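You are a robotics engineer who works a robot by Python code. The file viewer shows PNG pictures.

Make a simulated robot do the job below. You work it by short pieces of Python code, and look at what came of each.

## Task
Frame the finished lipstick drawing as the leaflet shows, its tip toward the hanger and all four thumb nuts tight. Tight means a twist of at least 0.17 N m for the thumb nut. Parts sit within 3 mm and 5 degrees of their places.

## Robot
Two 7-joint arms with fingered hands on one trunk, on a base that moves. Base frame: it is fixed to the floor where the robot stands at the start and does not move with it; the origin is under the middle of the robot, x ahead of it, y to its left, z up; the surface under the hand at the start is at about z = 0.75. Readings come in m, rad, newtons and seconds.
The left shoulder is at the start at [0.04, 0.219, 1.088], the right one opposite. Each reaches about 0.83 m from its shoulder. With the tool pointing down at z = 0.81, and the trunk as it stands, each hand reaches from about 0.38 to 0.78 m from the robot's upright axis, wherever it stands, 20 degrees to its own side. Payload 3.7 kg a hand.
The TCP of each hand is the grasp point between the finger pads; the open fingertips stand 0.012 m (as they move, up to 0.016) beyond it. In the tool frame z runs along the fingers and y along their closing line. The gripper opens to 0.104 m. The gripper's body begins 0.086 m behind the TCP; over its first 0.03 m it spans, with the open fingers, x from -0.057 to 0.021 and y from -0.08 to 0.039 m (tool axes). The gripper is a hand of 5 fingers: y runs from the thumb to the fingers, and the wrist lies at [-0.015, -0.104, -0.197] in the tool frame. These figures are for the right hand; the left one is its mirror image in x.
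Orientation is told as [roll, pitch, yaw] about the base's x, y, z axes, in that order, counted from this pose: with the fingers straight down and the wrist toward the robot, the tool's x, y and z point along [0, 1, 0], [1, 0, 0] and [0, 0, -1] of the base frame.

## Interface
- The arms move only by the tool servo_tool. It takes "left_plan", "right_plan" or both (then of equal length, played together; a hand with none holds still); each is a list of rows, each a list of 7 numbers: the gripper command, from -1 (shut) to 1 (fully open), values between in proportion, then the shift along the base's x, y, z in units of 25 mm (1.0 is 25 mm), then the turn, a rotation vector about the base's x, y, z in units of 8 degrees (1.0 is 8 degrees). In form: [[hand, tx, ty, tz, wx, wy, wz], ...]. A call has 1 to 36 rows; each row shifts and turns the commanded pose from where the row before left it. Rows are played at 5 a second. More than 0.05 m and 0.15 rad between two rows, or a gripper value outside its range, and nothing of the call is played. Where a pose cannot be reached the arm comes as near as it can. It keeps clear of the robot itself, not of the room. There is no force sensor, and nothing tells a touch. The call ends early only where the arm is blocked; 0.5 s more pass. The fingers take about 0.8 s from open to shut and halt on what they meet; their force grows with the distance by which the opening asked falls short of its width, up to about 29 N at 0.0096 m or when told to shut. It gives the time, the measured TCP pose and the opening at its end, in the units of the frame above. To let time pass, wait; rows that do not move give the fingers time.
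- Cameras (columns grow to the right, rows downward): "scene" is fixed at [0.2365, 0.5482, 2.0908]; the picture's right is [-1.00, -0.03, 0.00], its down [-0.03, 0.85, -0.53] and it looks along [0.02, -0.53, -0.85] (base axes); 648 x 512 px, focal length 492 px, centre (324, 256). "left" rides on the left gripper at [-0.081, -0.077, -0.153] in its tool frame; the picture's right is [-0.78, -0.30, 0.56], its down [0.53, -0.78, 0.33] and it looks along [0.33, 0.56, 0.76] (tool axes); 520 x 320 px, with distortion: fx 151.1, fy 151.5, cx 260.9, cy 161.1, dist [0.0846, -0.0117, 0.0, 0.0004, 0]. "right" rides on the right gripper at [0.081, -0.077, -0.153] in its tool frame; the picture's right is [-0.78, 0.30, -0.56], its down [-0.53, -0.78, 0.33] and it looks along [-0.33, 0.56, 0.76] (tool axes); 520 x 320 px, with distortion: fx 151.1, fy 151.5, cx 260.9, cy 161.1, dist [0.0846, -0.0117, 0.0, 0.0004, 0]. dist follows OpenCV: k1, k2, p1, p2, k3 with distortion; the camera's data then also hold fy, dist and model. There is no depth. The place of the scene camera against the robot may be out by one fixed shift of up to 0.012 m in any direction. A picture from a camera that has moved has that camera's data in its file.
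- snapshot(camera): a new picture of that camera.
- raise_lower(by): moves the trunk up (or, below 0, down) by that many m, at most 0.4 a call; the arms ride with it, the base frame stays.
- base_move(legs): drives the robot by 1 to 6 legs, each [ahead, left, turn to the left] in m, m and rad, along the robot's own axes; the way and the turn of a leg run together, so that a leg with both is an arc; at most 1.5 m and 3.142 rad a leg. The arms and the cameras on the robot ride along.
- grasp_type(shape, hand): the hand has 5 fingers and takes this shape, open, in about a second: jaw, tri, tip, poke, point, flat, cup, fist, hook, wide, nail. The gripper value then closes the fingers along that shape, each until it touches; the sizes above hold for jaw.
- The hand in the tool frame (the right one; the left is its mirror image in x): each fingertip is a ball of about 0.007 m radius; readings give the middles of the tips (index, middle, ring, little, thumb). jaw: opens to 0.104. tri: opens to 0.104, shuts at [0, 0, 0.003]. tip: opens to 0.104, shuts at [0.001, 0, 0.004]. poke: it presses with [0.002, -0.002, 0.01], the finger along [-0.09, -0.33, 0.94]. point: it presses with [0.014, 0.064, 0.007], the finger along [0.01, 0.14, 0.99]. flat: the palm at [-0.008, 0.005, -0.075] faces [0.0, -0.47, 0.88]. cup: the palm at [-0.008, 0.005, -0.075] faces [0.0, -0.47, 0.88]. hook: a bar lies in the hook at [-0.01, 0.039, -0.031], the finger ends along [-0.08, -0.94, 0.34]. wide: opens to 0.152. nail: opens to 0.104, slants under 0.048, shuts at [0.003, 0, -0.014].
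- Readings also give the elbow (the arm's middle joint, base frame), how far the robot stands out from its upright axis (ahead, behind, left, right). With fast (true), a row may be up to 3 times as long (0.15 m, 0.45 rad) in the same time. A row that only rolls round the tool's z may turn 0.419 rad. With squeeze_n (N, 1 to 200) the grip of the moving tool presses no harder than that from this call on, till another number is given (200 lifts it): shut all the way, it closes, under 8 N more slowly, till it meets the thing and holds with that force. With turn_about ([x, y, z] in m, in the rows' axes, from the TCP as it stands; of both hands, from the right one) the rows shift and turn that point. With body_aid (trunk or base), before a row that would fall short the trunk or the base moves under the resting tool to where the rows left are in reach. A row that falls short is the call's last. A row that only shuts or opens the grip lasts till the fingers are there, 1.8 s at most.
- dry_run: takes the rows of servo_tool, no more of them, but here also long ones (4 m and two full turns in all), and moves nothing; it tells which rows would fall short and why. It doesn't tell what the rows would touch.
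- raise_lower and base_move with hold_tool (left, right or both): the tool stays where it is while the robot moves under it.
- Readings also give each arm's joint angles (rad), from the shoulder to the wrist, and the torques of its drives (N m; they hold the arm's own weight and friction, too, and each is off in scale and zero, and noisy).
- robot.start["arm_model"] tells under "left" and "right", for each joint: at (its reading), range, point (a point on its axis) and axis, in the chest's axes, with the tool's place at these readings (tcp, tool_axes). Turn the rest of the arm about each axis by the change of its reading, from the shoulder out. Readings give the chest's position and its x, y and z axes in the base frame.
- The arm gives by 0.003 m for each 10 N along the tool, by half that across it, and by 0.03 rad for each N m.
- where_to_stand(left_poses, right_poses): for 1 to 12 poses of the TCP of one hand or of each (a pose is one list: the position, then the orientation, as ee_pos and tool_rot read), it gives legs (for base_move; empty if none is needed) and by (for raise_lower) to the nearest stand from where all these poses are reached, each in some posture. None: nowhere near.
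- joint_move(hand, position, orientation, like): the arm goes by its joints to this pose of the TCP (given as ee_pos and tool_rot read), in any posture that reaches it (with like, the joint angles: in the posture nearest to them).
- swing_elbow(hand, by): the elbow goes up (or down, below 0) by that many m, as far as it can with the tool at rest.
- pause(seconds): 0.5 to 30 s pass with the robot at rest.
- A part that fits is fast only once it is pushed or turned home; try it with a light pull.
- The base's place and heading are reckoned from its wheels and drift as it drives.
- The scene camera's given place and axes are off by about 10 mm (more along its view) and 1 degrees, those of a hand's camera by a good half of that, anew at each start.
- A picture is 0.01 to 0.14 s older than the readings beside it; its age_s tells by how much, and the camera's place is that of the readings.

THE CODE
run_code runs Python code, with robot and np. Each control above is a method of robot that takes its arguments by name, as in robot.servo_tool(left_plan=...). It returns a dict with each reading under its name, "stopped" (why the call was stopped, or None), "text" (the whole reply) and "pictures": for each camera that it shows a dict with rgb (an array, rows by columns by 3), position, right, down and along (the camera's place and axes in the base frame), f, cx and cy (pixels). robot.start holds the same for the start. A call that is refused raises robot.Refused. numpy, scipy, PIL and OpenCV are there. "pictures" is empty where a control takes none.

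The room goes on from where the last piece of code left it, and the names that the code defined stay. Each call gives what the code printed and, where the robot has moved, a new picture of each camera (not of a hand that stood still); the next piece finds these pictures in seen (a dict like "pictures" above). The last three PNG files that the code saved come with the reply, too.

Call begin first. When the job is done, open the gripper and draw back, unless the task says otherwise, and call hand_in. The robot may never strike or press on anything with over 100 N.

Request:
begin()

```text
The code runs in /workdir/runs/start0.
time_s: 0.0
left_ee_pos: [0.4299, 0.3073, 1.048]
left_tool_rot: [-0.002, 0.001, 0.001]
left_opening: 0.1036
left_shape: jaw
left_fingertips: [[-0.0062, 0.0583, 0.0026], [0.0118, 0.0591, 0.0037], [0.0282, 0.06, 0.0006], [0.0428, 0.0573, -0.0192], [-0.0001, -0.0593, 0.0025]]
left_joint angles: [1.182, 1.049, -0.457, 2.093, 1.241, -1.902, 0.719]
left_joint torques: [9.11, 4.88, 5.92, 0.82, -0.53, 0.85, 0.17]
left_elbow: [0.2008, 0.4912, 1.0431]
right_ee_pos: [0.5365, -0.0664, 1.0554]
right_tool_rot: [0.001, 0.003, 0.0]
right_opening: 0.1035
right_shape: jaw
right_fingertips: [[0.0061, 0.0576, 0.0028], [-0.0112, 0.059, 0.0043], [-0.0282, 0.0595, 0.0002], [-0.0437, 0.0565, -0.0188], [-0.0002, -0.0592, 0.0014]]
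right_joint angles: [1.81, 0.454, -1.349, 1.641, -1.932, 1.627, -2.005]
right_joint torques: [15.86, 0.39, 5.68, -0.95, -0.74, -0.25, -0.03]
right_elbow: [0.3262, -0.342, 1.1623]
trunk travel left (down, up): [-0.325, 0.146]
robot x, y, heading: [-0.0007, -0.0044, 0.006]
stands out: [0.613, 0.386, 0.57, 0.408]
chest position: [0.0029, 0.0015, 1.0864]
chest axes: [[1.0, 0.0, -0.0019], [0.0, 1.0, -0.0011], [0.0019, 0.0011, 1.0]]
at 0 s; pictures: scene, right, left
```

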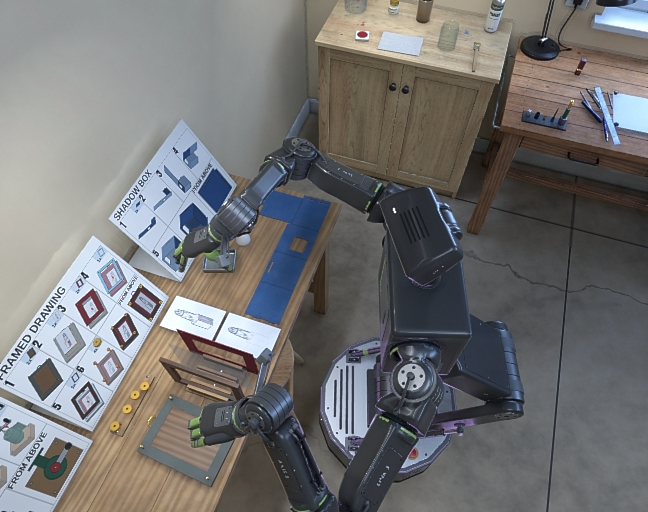

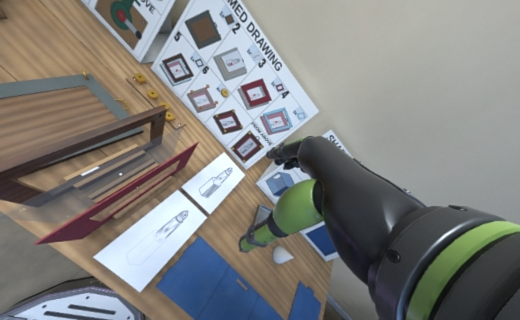

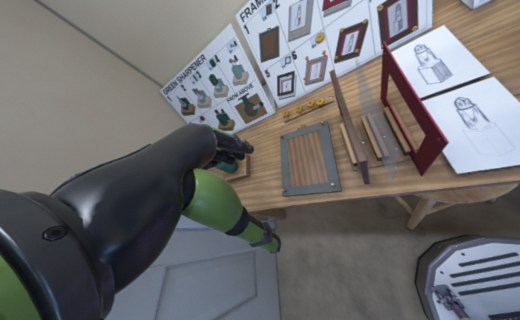

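```python
from PIL import Image
import cv2, os, json
print(robot.start.keys())
P=robot.start['pictures']
for k,v in P.items():
    print(k,{kk:(vv if kk!='rgb' else vv.shape) for kk,vv in v.items()})
def up(img,box=None,s=3,name='a.png'):
    im=Image.fromarray(np.asarray(img).astype(np.uint8))
    if box: im=im.crop(box)
    im=im.resize((int(im.width*s),int(im.height*s)),Image.BICUBIC); im.save(name)
up(P['scene']['rgb'],(0,220,300,512),4,'a.png')
up(P['right']['rgb'],(0,0,340,320),4,'b.png')
up(P['left']['rgb'],(200,0,520,240),4,'c.png')
print(robot.start['arm_model'])
print(robot.start['text'])
```

```text
dict_keys(['stopped', 'text', 'time_s', 'left_ee_pos', 'left_tool_rot', 'left_opening', 'left_shape', 'left_fingertips', 'left_joint angles', 'left_joint torques', 'left_elbow', 'right_ee_pos', 'right_tool_rot', 'right_opening', 'right_shape', 'right_fingertips', 'right_joint angles', 'right_joint torques', 'right_elbow', 'trunk travel left (down, up)', 'robot x, y, heading', 'stands out', 'chest position', 'chest axes', 'pictures', 'arm_model'])
scene {'position': array([0.2365, 0.5482, 2.0908]), 'right': array([-0.9995, -0.0315,  0.    ]), 'down': array([-0.0267,  0.8465, -0.5317]), 'along': array([ 0.0168, -0.5314, -0.8469]), 'f': 492.2, 'cx': 324.0, 'cy': 256.0, 'age_s': 0.111, 'rgb': (512, 648, 3)}
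right {'position': array([0.4618, 0.0147, 1.207 ]), 'right': array([ 0.2968, -0.7757,  0.5569]), 'down': array([-0.777 , -0.5352, -0.3314]), 'along': array([ 0.5551, -0.3344, -0.7616]), 'f': 151.1, 'cx': 260.9, 'cy': 161.1, 'fy': 151.5, 'dist': array([ 0.0846, -0.0117,  0.    ,  0.0004,  0.    ]), 'model': 'radial', 'age_s': 0.102, 'rgb': (320, 520, 3)}
left {'position': array([0.3532, 0.2249, 1.2005]), 'right': array([-0.2955, -0.7769, -0.5561]), 'down': array([-0.7775,  0.5338, -0.3325]), 'along': array([ 0.5551,  0.3341, -0.7617]), 'f': 151.1, 'cx': 260.9, 'cy': 161.1, 'fy': 151.5, 'dist': array([ 0.0846, -0.0117,  0.    ,  0.0004,  0.    ]), 'model': 'radial', 'age_s': 0.091, 'rgb': (320, 520, 3)}
{'left': {'at': [1.18211, 1.04982, -0.45728, 2.093, 1.24006, -1.90171, 0.71925], 'range': [[-1.15192, 2.96706], [-0.40143, 2.56563], [-2.56563, 2.56563], [0.03491, 2.51327], [-2.86234, 2.86234], [-2.00713, 2.00713], [-3.00197, 3.00197]], 'point': [[0.038, 0.1494, 0.0008], [0.038, 0.2179, 0.0009], [0.0819, 0.3005, -0.0169], [0.1981, 0.4887, -0.0446], [0.2477, 0.4431, 0.0234], [0.3216, 0.3189, 0.1604], [0.3548, 0.3189, 0.1165]], 'axis': [[0.0, -1.0, -0.0011], [0.3773, -0.001, 0.9261], [-0.461, -0.8675, 0.1869], [0.554, -0.4459, -0.703], [-0.3709, 0.6238, -0.6879], [-0.525, -0.7519, -0.3987], [-0.6039, -0.001, 0.797]], 'slides': [False, False, False, False, False, False, False], 'tcp': [0.4266, 0.3041, -0.0366], 'tool_axes': [[-0.0001, 1.0, 0.0011], [1.0, 0.0001, 0.0026], [0.0026, 0.0011, -1.0]]}, 'right': {'at': [1.80903, 0.45431, -1.34966, 1.64043, -1.9326, 1.627, -2.00591], 'range': [[-1.15192, 2.96706], [-0.40143, 2.56563], [-2.56563, 2.56563], [0.03491, 2.51327], [-2.86234, 2.86234], [-2.00713, 2.00713], [-3.00197, 3.00197]], 'point': [[0.038, -0.1518, 0.0005], [0.038, -0.2204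, 0.0004], [0.121, -0.2621, 0.0207], [0.3221, -0.3421, 0.0744], [0.3683, -0.2648, 0.1072], [0.4285, -0.0847, 0.167], [0.4617, -0.0846, 0.1231]], 'axis': [[0.0, -1.0, -0.0011], [0.2378, 0.0011, -0.9713], [0.8728, -0.439, 0.2132], [-0.3255, -0.1982, 0.9245], [0.302, 0.9048, 0.3003], [-0.7227, 0.4227, -0.5468], [0.6038, 0.001, -0.7972]], 'slides': [False, False, False, False, False, False, False], 'tcp': [0.5334, -0.0694, -0.03], 'tool_axes': [[0.0004, 1.0, 0.0016], [1.0, -0.0004, 0.0024], [0.0024, 0.0016, -1.0]]}}
time_s: 0.0
left_ee_pos: [0.4299, 0.3073, 1.048]
left_tool_rot: [-0.002, 0.001, 0.001]
left_opening: 0.1036
left_shape: jaw
left_fingertips: [[-0.0062, 0.0583, 0.0026], [0.0118, 0.0591, 0.0037], [0.0282, 0.06, 0.0006], [0.0428, 0.0573, -0.0192], [-0.0001, -0.0593, 0.0025]]
left_joint angles: [1.182, 1.049, -0.457, 2.093, 1.241, -1.902, 0.719]
left_joint torques: [9.11, 4.88, 5.92, 0.82, -0.53, 0.85, 0.17]
left_elbow: [0.2008, 0.4912, 1.0431]
right_ee_pos: [0.5365, -0.0664, 1.0554]
right_tool_rot: [0.001, 0.003, 0.0]
right_opening: 0.1035
right_shape: jaw
right_fingertips: [[0.0061, 0.0576, 0.0028], [-0.0112, 0.059, 0.0043], [-0.0282, 0.0595, 0.0002], [-0.0437, 0.0565, -0.0188], [-0.0002, -0.0592, 0.0014]]
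right_joint angles: [1.81, 0.454, -1.349, 1.641, -1.932, 1.627, -2.005]
right_joint torques: [15.86, 0.39, 5.68, -0.95, -0.74, -0.25, -0.03]
right_elbow: [0.3262, -0.342, 1.1623]
trunk travel left (down, up): [-0.325, 0.146]
robot x, y, heading: [-0.0007, -0.0044, 0.006]
stands out: [0.613, 0.386, 0.57, 0.408]
chest position: [0.0029, 0.0015, 1.0864]
chest axes: [[1.0, 0.0, -0.0019], [0.0, 1.0, -0.0011], [0.0019, 0.0011, 1.0]]
at 0 s; pictures: a.png, b.png, c.png
```

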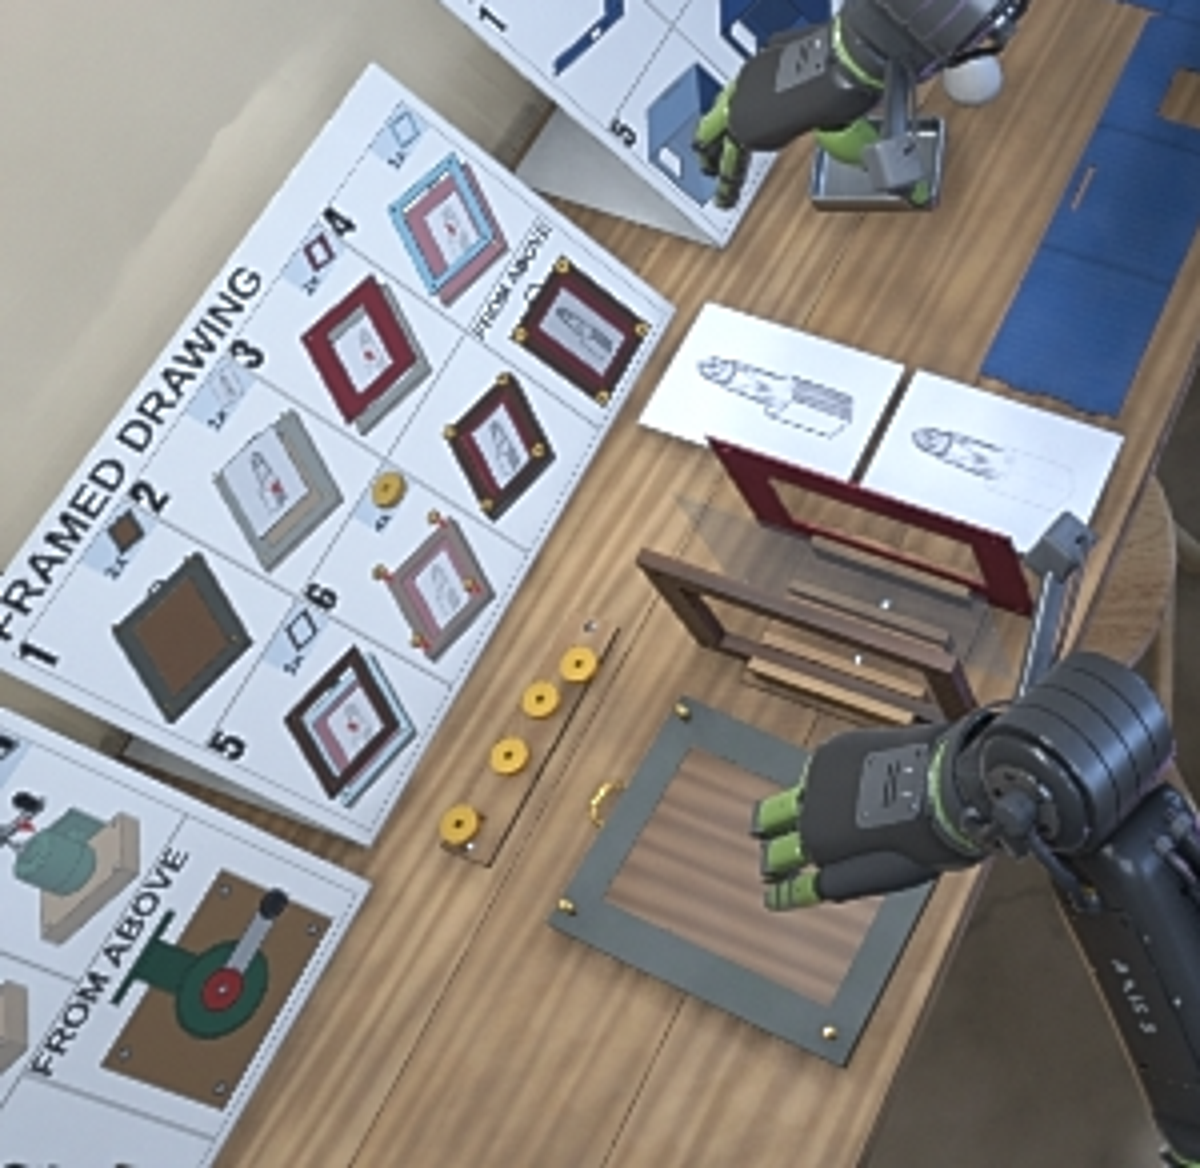

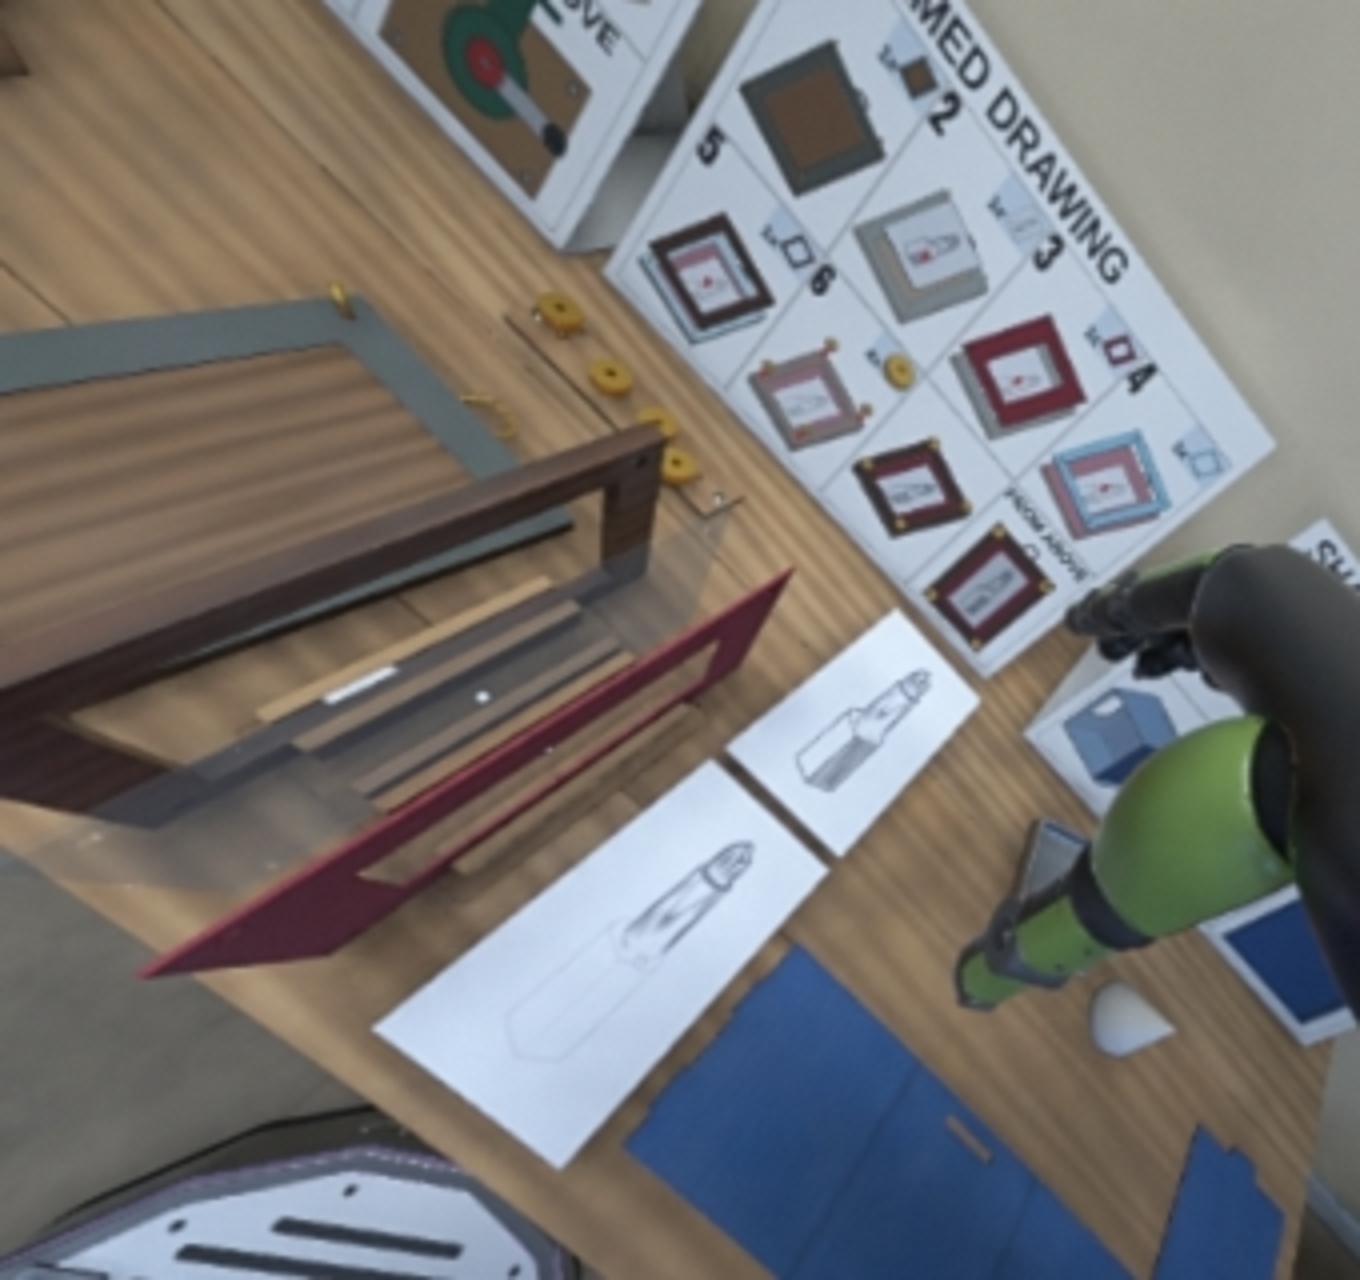

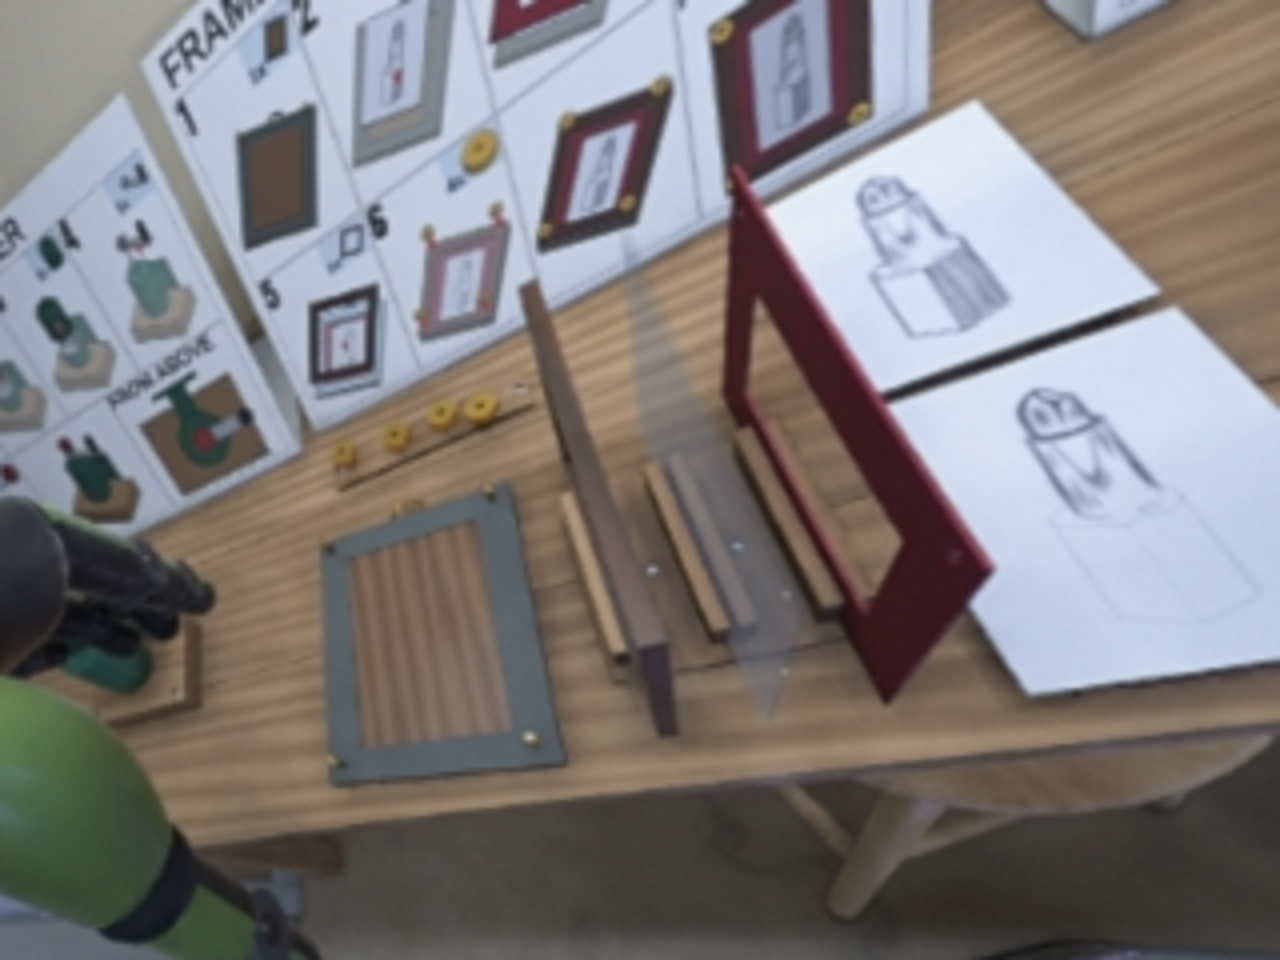

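```python
lib = r'''
import numpy as np, cv2
from PIL import Image, ImageDraw
from scipy.spatial.transform import Rotation as Rot
np.set_printoptions(precision=4,suppress=True,linewidth=160)
R0=np.array([[0,1,0],[1,0,0],[0,0,-1.]]).T
def rpy2R(r): return Rot.from_euler('xyz',r).as_matrix()@R0
def R2rpy(R): return Rot.from_matrix(R@R0.T).as_euler('xyz')
def camR(c):
    M=np.array([c['right'],c['down'],c['along']],float).T
    U,S,Vt=np.linalg.svd(M); return U@Vt
def camK(c): return np.array([[c['f'],0,c['cx']],[0,c.get('fy',c['f']),c['cy']],[0,0,1.]])
def proj(c,X):
    X=np.atleast_2d(np.array(X,float)); q=(X-c['position'])@camR(c)
    x=q[:,0]/q[:,2]; y=q[:,1]/q[:,2]
    if 'dist' in c:
        k1,k2,p1,p2,k3=c['dist']; r2=x*x+y*y; g=1+k1*r2+k2*r2*r2+k3*r2**3
        x,y=x*g+2*p1*x*y+p2*(r2+2*x*x), y*g+p1*(r2+2*y*y)+2*p2*x*y
    return np.c_[c['f']*x+c['cx'],c.get('fy',c['f'])*y+c['cy']]
def ray(c,uv):
    uv=np.atleast_2d(np.array(uv,float))
    xd=(uv[:,0]-c['cx'])/c['f']; yd=(uv[:,1]-c['cy'])/c.get('fy',c['f'])
    x,y=xd.copy(),yd.copy()
    if 'dist' in c:
        k1,k2,p1,p2,k3=c['dist']
        for i in range(40):
            r2=x*x+y*y; g=1+k1*r2+k2*r2*r2+k3*r2**3
            x,y=(xd-2*p1*x*y-p2*(r2+2*x*x))/g,(yd-p1*(r2+2*y*y)-2*p2*x*y)/g
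    d=np.c_[x,y,np.ones(len(x))]@camR(c).T
    return d/np.linalg.norm(d,axis=1,keepdims=True)
def onz(c,uv,z):
    d=ray(c,uv); t=(z-c['position'][2])/d[:,2]; return c['position']+d*t[:,None]
def tri(obs):
    A=np.zeros((3,3));b=np.zeros(3)
    for c,uv in obs:
        d=ray(c,uv)[0]; M=np.eye(3)-np.outer(d,d); A+=M; b+=M@c['position']
    X=np.linalg.solve(A,b)
    return X,[np.round(proj(c,X)[0]-uv,1) for c,uv in obs]
def up(img,box=None,s=3,name='a.png',grid=0,pts=None):
    im=Image.fromarray(np.asarray(img).astype(np.uint8))
    if box is None: box=(0,0,im.width,im.height)
    im=im.crop(box)
    im=im.resize((int(im.width*s),int(im.height*s)),Image.BICUBIC)
    d=ImageDraw.Draw(im)
    if grid:
        for u in range((box[0]//grid+1)*grid,box[2],grid):
            x=(u-box[0]+.5)*s; d.line([x,0,x,8],fill=(0,255,0)); d.text((x+2,8),str(u),fill=(0,255,0))
        for v in range((box[1]//grid+1)*grid,box[3],grid):
            y=(v-box[1]+.5)*s; d.line([0,y,8,y],fill=(0,255,0)); d.text((10,y-5),str(v),fill=(0,255,0))
    if pts is not None:
        for u,v in pts:
            x=(u-box[0]+.5)*s;y=(v-box[1]+.5)*s; d.ellipse([x-3,y-3,x+3,y+3],outline=(0,255,255))
    if name: im.save(name)
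    return im
'''
open('lib.py','w').write(lib); exec(lib)
S,Rr,L=P['scene'],P['right'],P['left']
def sc(u,v): return (u/4-.5,220+v/4-.5)
def rr(u,v): return (u/4-.5,v/4-.5)
def ll(u,v): return (200+u/4-.5,v/4-.5)
pts={'draw far R':[(S,sc(708,303)),(Rr,rr(980,702)),(L,ll(977,100))],
'draw near R':[(S,sc(905,367)),(Rr,rr(838,858)),(L,ll(1160,290))],
'mat top far':[(S,sc(708,437)),(Rr,rr(793,570)),(L,ll(738,167))],
'mat top near':[(Rr,rr(138,975)),(L,ll(995,570))],
'frame top far':[(S,sc(640,553)),(Rr,rr(660,428)),(L,ll(530,283))],
'back far L':[(S,sc(550,918)),(Rr,rr(360,293)),(L,ll(320,543))],
'back far R':[(S,sc(683,693)),(Rr,rr(570,520)),(L,ll(512,483))],
'back near L':[(S,sc(845,1063)),(L,ll(333,785))],
'nut1':[(S,sc(459,823)),(Rr,rr(560,308)),(L,ll(343,453))],
'nut2':[(S,sc(508,755)),(Rr,rr(611,375)),(L,ll(396,434))],
'nut4':[(S,sc(578,663)),(Rr,rr(678,463)),(L,ll(482,405))],
'draw2 near R':[(S,sc(1123,437)),(Rr,rr(562,1168))],
'draw2 near L':[(L,ll(1030,695)),(Rr,rr(372,1028))],
}
for k,o in pts.items(): print(k,*tri(o))
```

```text
draw far R [ 0.6996 -0.1399  0.7634] [array([ 2.5, -2.8]), array([-0. , -0.8]), array([-6.1,  3.5])]
draw near R [ 0.5414 -0.089   0.7668] [array([ 2.6, -2.7]), array([-0.5, -0.9]), array([-7.9,  1.7])]
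mat top far [0.6331 0.0322 0.9066] [array([ 1.7, -2.9]), array([ 0.5, -1.7]), array([-4.1,  4.5])]
mat top near [0.4214 0.0939 0.908 ] [array([-0.7,  1.7]), array([-1.8, -0.4])]
frame top far [0.662  0.1148 0.9055] [array([ 1.3, -1.8]), array([ 1.4, -1.3]), array([-1.8,  2.8])]
back far L [0.7236 0.3102 0.7556] [array([ 0.6, -0.3]), array([ 1. , -1.6]), array([0.4, 0.8])]
back far R [0.666  0.1594 0.7489] [array([ 1.7, -0.8]), array([ 1.9, -0.7]), array([-1.4,  0.9])]
back near L [0.5191 0.3908 0.7562] [array([1.2, 0.5]), array([-0.2, -1. ])]
nut1 [0.796  0.2525 0.7581] [array([ 0.8, -0.8]), array([ 1.3, -1. ]), array([-0.2,  1.2])]
nut2 [0.7751 0.2061 0.7561] [array([ 1. , -1.1]), array([ 1.5, -1. ]), array([-0.5,  1.5])]
nut4 [0.7428 0.141  0.7551] [array([ 1. , -1.5]), array([ 1.2, -0.7]), array([-1.1,  1.7])]
draw2 near R [ 0.3785 -0.0387  0.7569] [array([ 1.7, -1.7]), array([-0.6, -4.1])]
draw2 near L [0.4014 0.0577 0.755 ] [array([-2.2, -0.7]), array([-0.6,  1.8])]
at 0 s; pictures: none, as the robot has not moved
```

```python
r=robot.base_move(legs=[[-0.08,0,0],[0,0,-0.37],[0,0.38,0]])
print(r['text'])
```

```text
time_s: 4.5
left_ee_pos: [0.5652, 0.499, 1.0481]
left_tool_rot: [-0.001, 0.003, -0.353]
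left_opening: 0.1038
left_shape: jaw
left_fingertips: [[-0.0062, 0.0583, 0.0026], [0.0118, 0.0591, 0.0037], [0.0282, 0.06, 0.0006], [0.0428, 0.0573, -0.0192], [-0.0001, -0.0593, 0.0025]]
left_joint angles: [1.185, 1.045, -0.461, 2.093, 1.239, -1.904, 0.721]
left_joint torques: [8.51, 5.72, 6.1, 0.29, -0.46, 0.94, 0.15]
left_elbow: [0.4125, 0.7504, 1.0431]
right_ee_pos: [0.5374, 0.1107, 1.0548]
right_tool_rot: [0.002, 0.002, -0.353]
right_opening: 0.1038
right_shape: jaw
right_fingertips: [[0.0061, 0.0576, 0.0028], [-0.0112, 0.059, 0.0043], [-0.0282, 0.0595, 0.0002], [-0.0437, 0.0565, -0.0188], [-0.0002, -0.0592, 0.0014]]
right_joint angles: [1.808, 0.457, -1.349, 1.641, -1.932, 1.627, -2.009]
right_joint torques: [16.16, -0.4, 5.42, -1.07, -0.83, -0.23, 0.13]
right_elbow: [0.2441, -0.0675, 1.1613]
trunk travel left (down, up): [-0.325, 0.146]
robot x, y, heading: [0.0569, 0.361, -0.354]
stands out: [0.614, 0.386, 0.568, 0.411]
chest position: [0.0588, 0.3605, 1.088]
chest axes: [[0.939, -0.344, -0.0019], [0.344, 0.939, 0.0005], [0.0016, -0.0011, 1.0]]
at 4 s; pictures: scene, right, left
```

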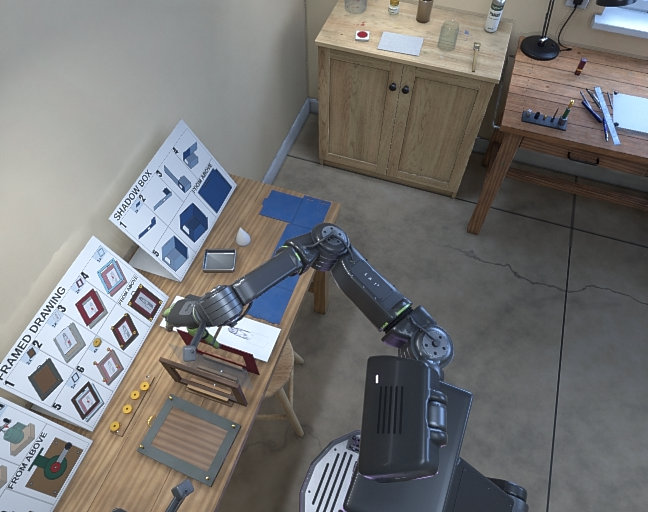

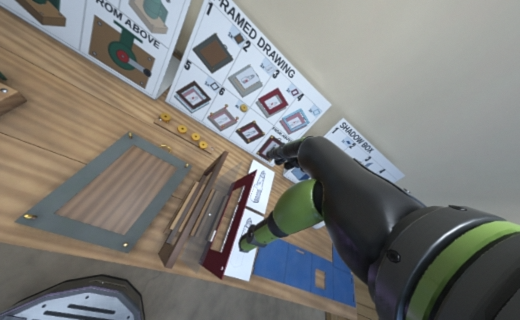

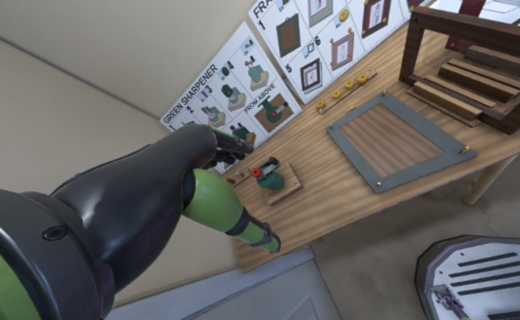

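```python
lib2 = r'''
import pickle
TH=-0.375
def Rz(a): return Rot.from_euler('z',a).as_matrix()
def Rx(a): return Rot.from_euler('x',a).as_matrix()
def Ry(a): return Rot.from_euler('y',a).as_matrix()
RT=Rz(TH)
def B(p): return np.array(p,float)@RT.T      # table -> base
def T(p): return np.array(p,float)@RT        # base -> table
D=np.pi/180
def pose(h,r=None):
    r=r or ST['r']
    return T(r[h+'_ee_pos']), RT.T@rpy2R(r[h+'_tool_rot'])
def keep(r):
    ST['r']=r
    if r.get('stopped'): print('STOPPED:',r['stopped'])
    return r
def show(h):
    p,R=pose(h); r=ST['r']
    print(h,'p',p,'rpy',np.round(R2rpy(R)/D,1),'open',r[h+'_opening'],'q',np.round(r[h+'_joint angles'],2),'t',r['time_s'])
def rows_to(p0,Ra,p1,Rb,g,step=0.03,astep=0.12,n=None):
    dp=B(np.array(p1)-p0); w=B(Rot.from_matrix(Rb@Ra.T).as_rotvec())
    if n is None: n=max(1,int(np.ceil(np.linalg.norm(dp)/step-1e-9)),int(np.ceil(np.linalg.norm(w)/astep-1e-9)))
    return [[float(g),*(dp/n/0.025).tolist(),*(w/n/(8*D)).tolist()] for i in range(n)]
def path_rows(h,wps,g=None,step=0.03,astep=0.12):
    p,R=pose(h); rows=[]
    if g is None: g=GR[h]
    for w in wps:
        p1=p if w[0] is None else np.array(w[0],float); R1=R if w[1] is None else w[1]
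        rows+=rows_to(p,R,p1,R1,g,step,astep); p,R=p1,R1
    return rows
def play(h,rows,**kw):
    for i in range(0,len(rows),36):
        r=keep(robot.servo_tool(**{h+'_plan':rows[i:i+36]},**kw))
        GR[h]=rows[i:i+36][-1][0]
        if r.get('stopped'): break
    return r
def go(h,p=None,R=None,g=None,step=0.03,astep=0.12,quiet=False,**kw):
    r=play(h,path_rows(h,[(p,R)],g,step,astep),**kw)
    if not quiet: show(h)
    return r
def dry(h,wps,**kw):
    r=robot.dry_run(**{h+'_plan':path_rows(h,wps,**kw)}); return r['text']
def grip(h,g,n=2,**kw):
    r=play(h,[[float(g),0,0,0,0,0,0]]*n,**kw); show(h); return r
def snap(cam,tag=None):
    r=robot.snapshot(camera=cam); c=dict(r['pictures'][cam]); c['cam']=cam
    if cam!='scene':
        rr_=r if cam+'_ee_pos' in r else ST['r']
        c['tp'],c['tR']=pose(cam,rr_)
    c['position']=T(c['position'])
    for k in ('right','down','along'): c[k]=T(c[k])
    if tag: V[tag]=c
    return c
def TR(roll=0,pitch=0,yaw=0): return rpy2R(np.array([roll,pitch,yaw])*D)
AM=robot.start['arm_model']
def fk(h,q,full=False):
    m=AM[h]; Rm=np.eye(3); t=np.zeros(3); ax=[];pt=[]
    for i in range(7):
        a=np.array(m['axis'][i]); a=a/np.linalg.norm(a); p=np.array(m['point'][i])
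        ax.append(Rm@a); pt.append(Rm@p+t)
        Ri=Rot.from_rotvec(a*(q[i]-m['at'][i])).as_matrix()
        t=t+Rm@(p-Ri@p); Rm=Rm@Ri
    p=Rm@np.array(m['tcp'])+t; R=Rm@np.array(m['tool_axes']).T
    return (p,R,np.array(ax),np.array(pt)) if full else (p,R)
def chest(dz=0):
    r=ST['r']; return T(r['chest position'])+[0,0,dz], RT.T@np.array(r['chest axes']).T
'''
open('lib2.py','w').write(lib2)
ST={'r':r}; GR={'left':1.,'right':1.}; V={}
exec(lib2)
for h in ('left','right'):
    show(h); cp,cR=chest(); p,R=fk(h,r[h+'_joint angles']); print(cp+cR@p, R2rpy(cR@R)/D, cR)
c=snap('right','r0'); print(c['position'],c['tR'].T@(c['position']-c['tp']), c['tR'].T@camR(c))
c=snap('left','l0'); print(c['position'],c['tR'].T@(c['position']-c['tp']), c['tR'].T@camR(c))
c=snap('scene','s0')
for k,o in pts.items(): print(k,T(tri(o)[0]))
print(robot.snapshot(camera='left').keys())
```

```text
left p [0.3432 0.6713 1.0481] rpy [-0.1  0.2  1.3] open 0.1038 q [ 1.18  1.04 -0.46  2.09  1.24 -1.9   0.72] t 4.5
[0.3421 0.6696 1.0505] [0.1168 0.0393 1.2495] [[ 0.9997 -0.0238  0.0019]
 [ 0.0238  0.9997 -0.0004]
 [-0.0019  0.0005  1.    ]]
right p [0.4595 0.2998 1.0548] rpy [0.1 0.1 1.3] open 0.1038 q [ 1.81  0.46 -1.35  1.64 -1.93  1.63 -2.01] t 4.5
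[0.4576 0.2992 1.0567] [0.0824 0.0378 1.3829] [[ 0.9997 -0.0238  0.0019]
 [ 0.0238  0.9997 -0.0004]
 [-0.0019  0.0005  1.    ]]
[0.3816 0.381  1.2068] [ 0.0832 -0.0765 -0.1517] [[-0.7755 -0.5356 -0.3343]
 [ 0.2966 -0.7765  0.556 ]
 [-0.5574  0.332   0.761 ]]
[0.2696 0.5861 1.2008] [-0.0838 -0.0759 -0.1524] [[-0.7756  0.5358  0.3337]
 [-0.2962 -0.7758  0.5572]
 [ 0.5574  0.3333  0.7604]]
draw far R [0.7022 0.1261 0.7634]
draw near R [0.5364 0.1155 0.7668]
mat top far [0.5773 0.2619 0.9066]
mat top near [0.3577 0.2417 0.908 ]
frame top far [0.5739 0.3493 0.9055]
back far L [0.5596 0.5537 0.7556]
back far R [0.5614 0.3922 0.7489]
back near L [0.3399 0.5538 0.7562]
nut1 [0.6482 0.5265 0.7581]
nut2 [0.6457 0.4757 0.7561]
nut4 [0.6396 0.4032 0.7551]
draw2 near R [0.3664 0.1026 0.7569]
draw2 near L [0.3524 0.2007 0.755 ]
dict_keys(['stopped', 'text', 'taken', 'pictures'])
at 4 s; pictures: none, as the robot has not moved
```

```python
up(V['r0']['rgb'],(0,0,360,320),4,'a.png',grid=20)
up(V['l0']['rgb'],(200,0,520,240),4,'b.png',grid=20)
up(V['s0']['rgb'],(80,280,300,500),6,'c.png',grid=20)
```

```text
at 4 s; pictures: a.png, b.png, c.png
```

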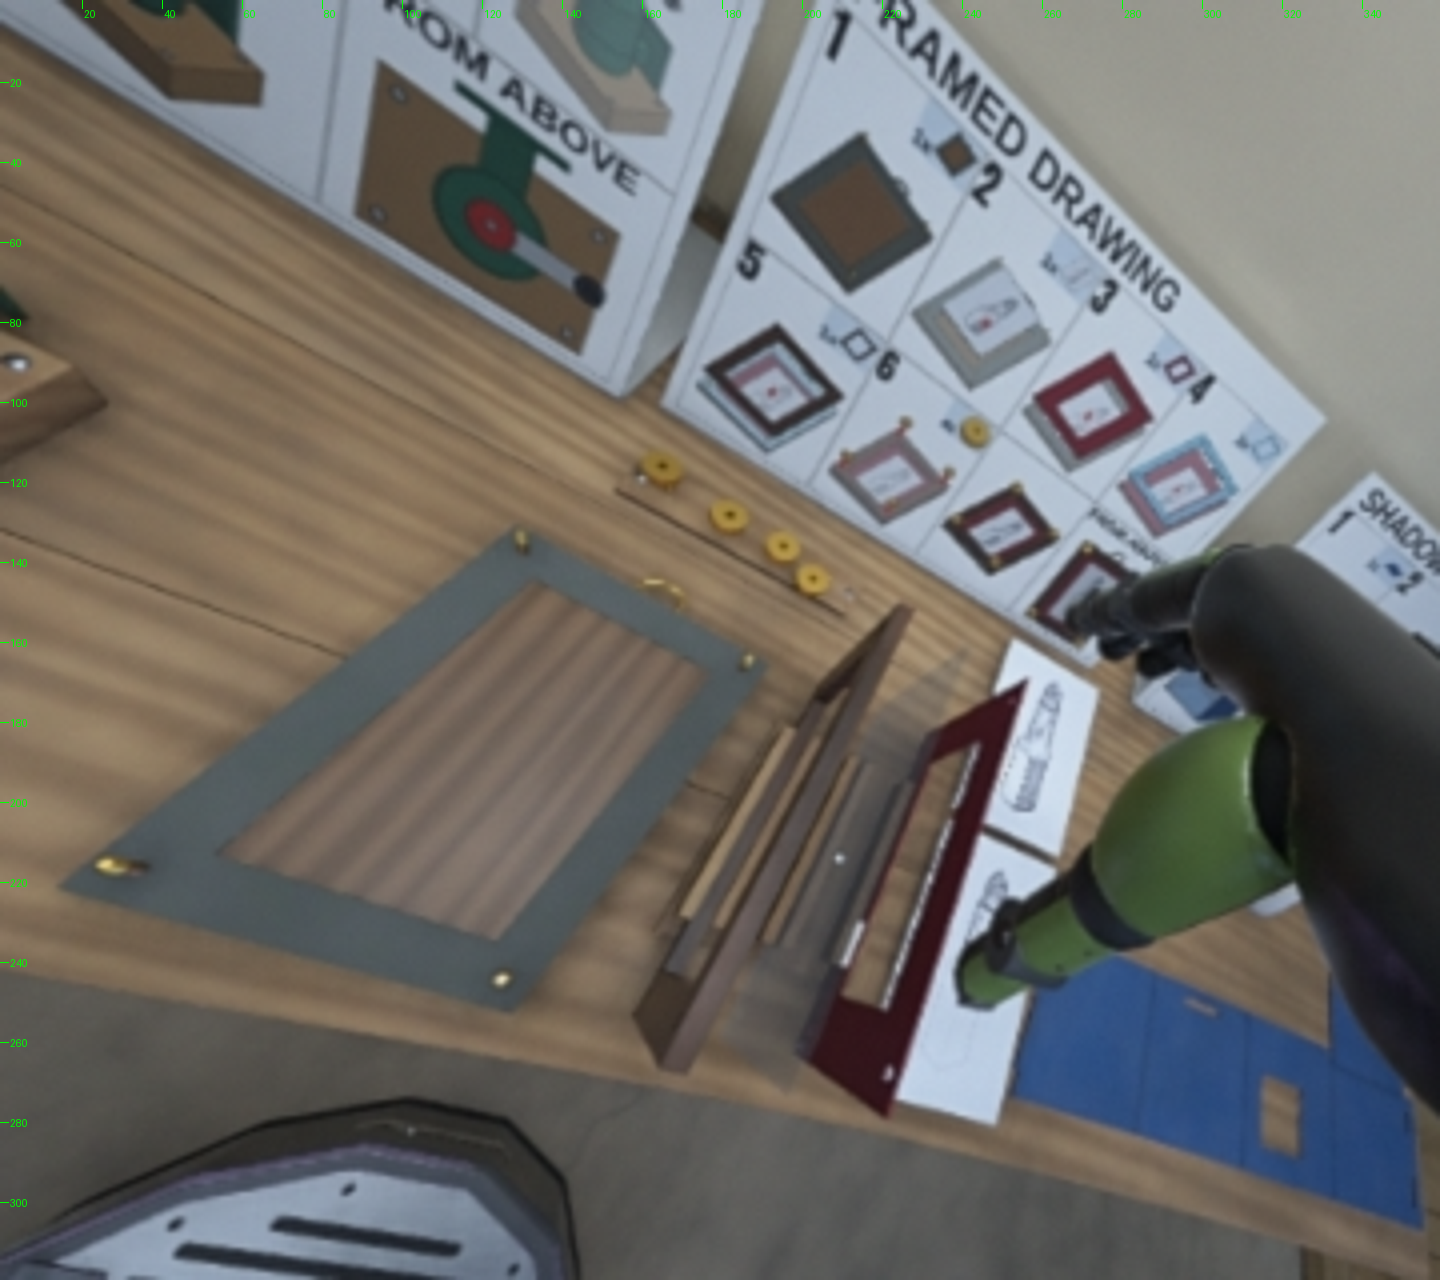

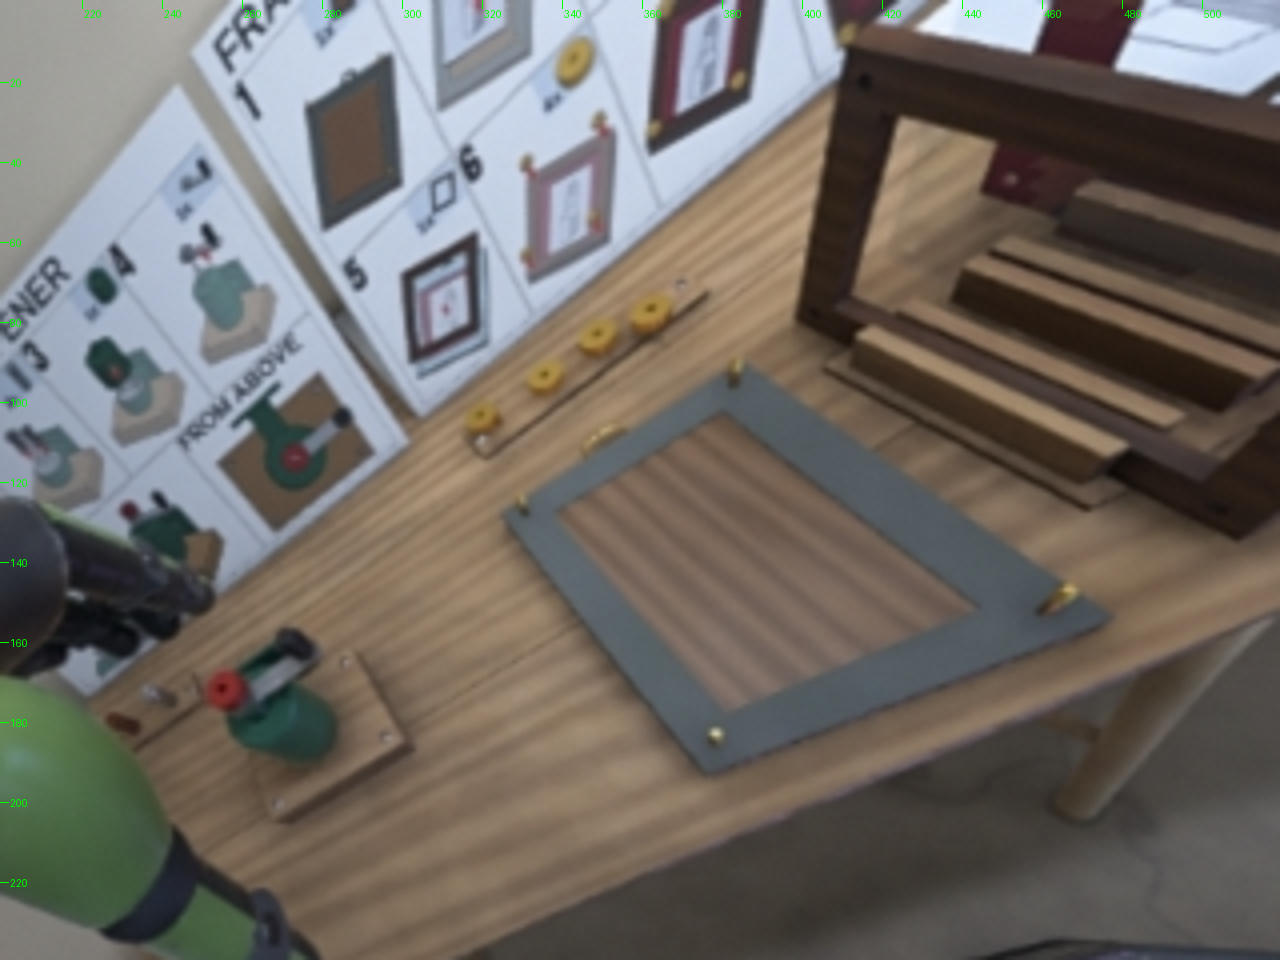

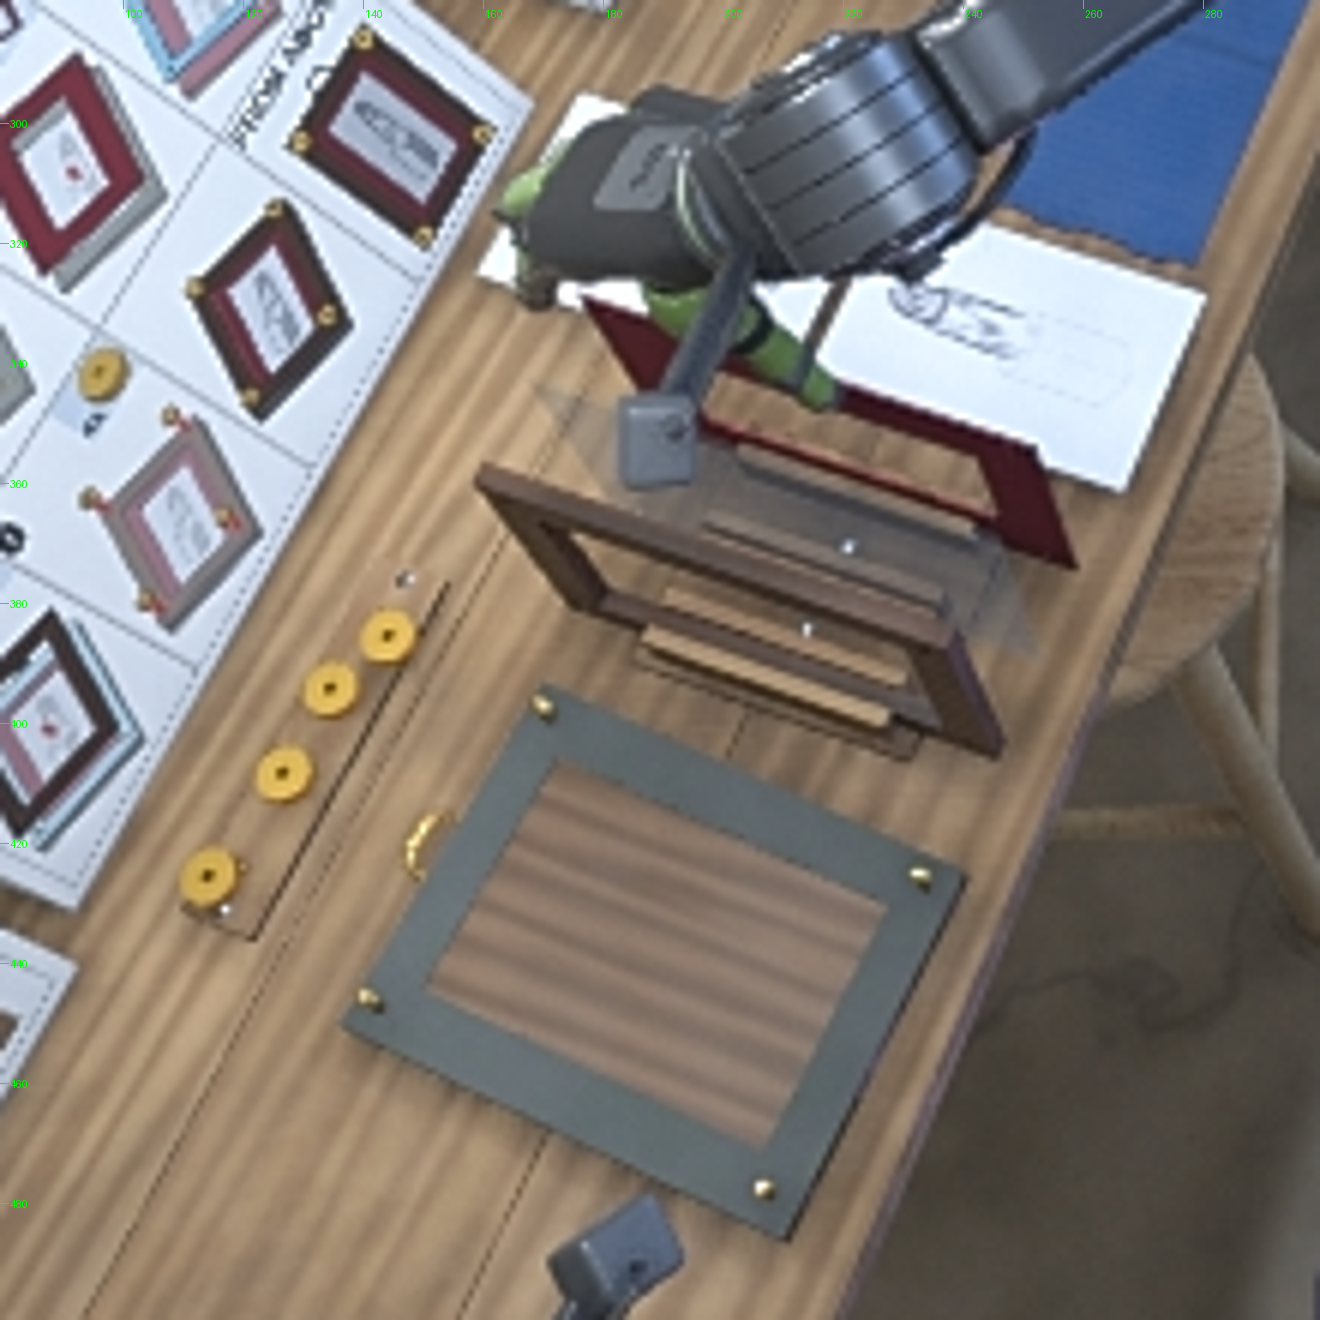

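```python
c=V['l0']
for k,uv in {'sharp1':(412,748),'sharp2':(285,822),'sharp3':(355,652),'leafL':(422,418),'bFL':(502,515),'bFR':(745,360),'bNR':(1112,617),'bNL':(706,773),'edge1':(1280,610),'edge2':(480,945)}.items(): print(k,onz(c,ll(*uv),0.755))
c=V['r0']
for k,uv in {'sharp1':(108,403),'leafL':(665,405),'bFL':(517,525),'bFR':(767,662),'bNR':(513,1010),'bNL':(60,886),'edge1':(0,975),'edge2':(1430,1275),'leafR':(1090,668)}.items(): print(k,onz(c,rr(*uv),0.755))
print(tri([(V['r0'],rr(1327,420)),(V['s0'],(93,236))]))
print(tri([(V['l0'],ll(225,690)),(V['l0'],ll(225,690))]) if 0 else '')
print(dry('left',[([0.48,0.62,0.90],TR(0,0,0))]))
```

```text
sharp1 [[0.4259 0.6862 0.755 ]]
sharp2 [[0.4204 0.8073 0.755 ]]
sharp3 [[0.5216 0.6935 0.755 ]]
leafL [[0.693  0.5464 0.755 ]]
bFL [[0.5585 0.542  0.755 ]]
bFR [[0.559  0.3754 0.755 ]]
bNR [[0.3363 0.3768 0.755 ]]
bNL [[0.3365 0.5421 0.755 ]]
edge1 [[0.3161 0.343  0.755 ]]
edge2 [[0.2951 0.7038 0.755 ]]
sharp1 [[0.5097 0.6822 0.755 ]]
leafL [[0.6902 0.5471 0.755 ]]
bFL [[0.5552 0.5457 0.755 ]]
bFR [[0.558  0.3875 0.755 ]]
bNR [[0.3412 0.3822 0.755 ]]
bNL [[0.3382 0.542  0.755 ]]
edge1 [[0.3095 0.5314 0.755 ]]
edge2 [[ 0.3911 -0.3953  0.755 ]]
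leafR [[0.7248 0.1368 0.755 ]]
(array([0.8726, 0.1539, 1.0123]), [array([-1.1, -1.6]), array([ 2.2, -1.4])])

every row is in reach
left fingertips at the last pose, as now bent (base frame): [[0.725, 0.375, 0.898], [0.732, 0.391, 0.897], [0.74, 0.406, 0.901], [0.742, 0.421, 0.92], [0.619, 0.424, 0.899]]
at 4 s; pictures: scene
```

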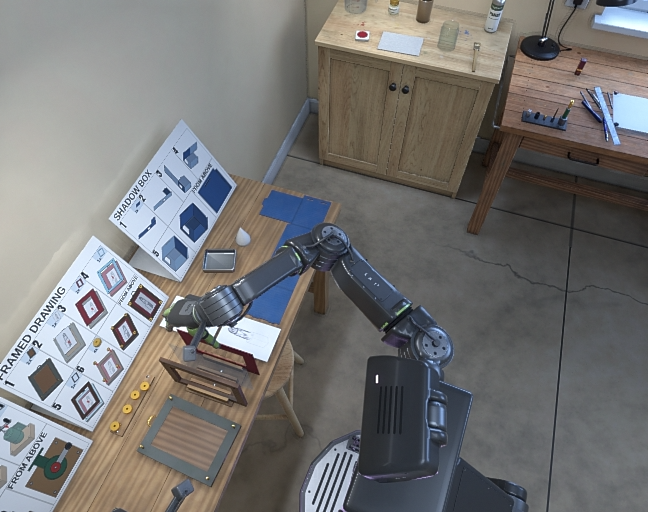

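```python
go('left',[0.46,0.57,0.87],TR(0,0,0)); snap('left','l1')
print(dry('right',[([0.66,0.25,1.0],TR(0,-25,0))]))
go('right',[0.66,0.25,1.0],TR(0,-25,0)); snap('right','r1')
up(V['l1']['rgb'],(240,0,520,280),4.5,'a.png',grid=20)
up(V['r1']['rgb'],(60,0,380,320),4.5,'b.png',grid=20)
```

```text
left p [0.4591 0.5739 0.8709] rpy [0.1 0.  0.4] open 0.1038 q [ 1.02  0.75 -0.89  1.86  0.76 -1.5   0.82] t 6.7
every row is in reach
right fingertips at the last pose, as now bent (base frame): [[0.756, -0.025, 1.023], [0.751, -0.041, 1.022], [0.744, -0.056, 1.026], [0.729, -0.066, 1.042], [0.655, 0.009, 0.975]]
right p [0.6604 0.2476 1.0009] rpy [  0.3 -24.8  -0.2] open 0.1038 q [ 1.62  0.43 -1.48  1.21 -2.44  0.99 -2.1 ] t 9.5
at 10 s; pictures: scene, right, left, a.png, b.png
```

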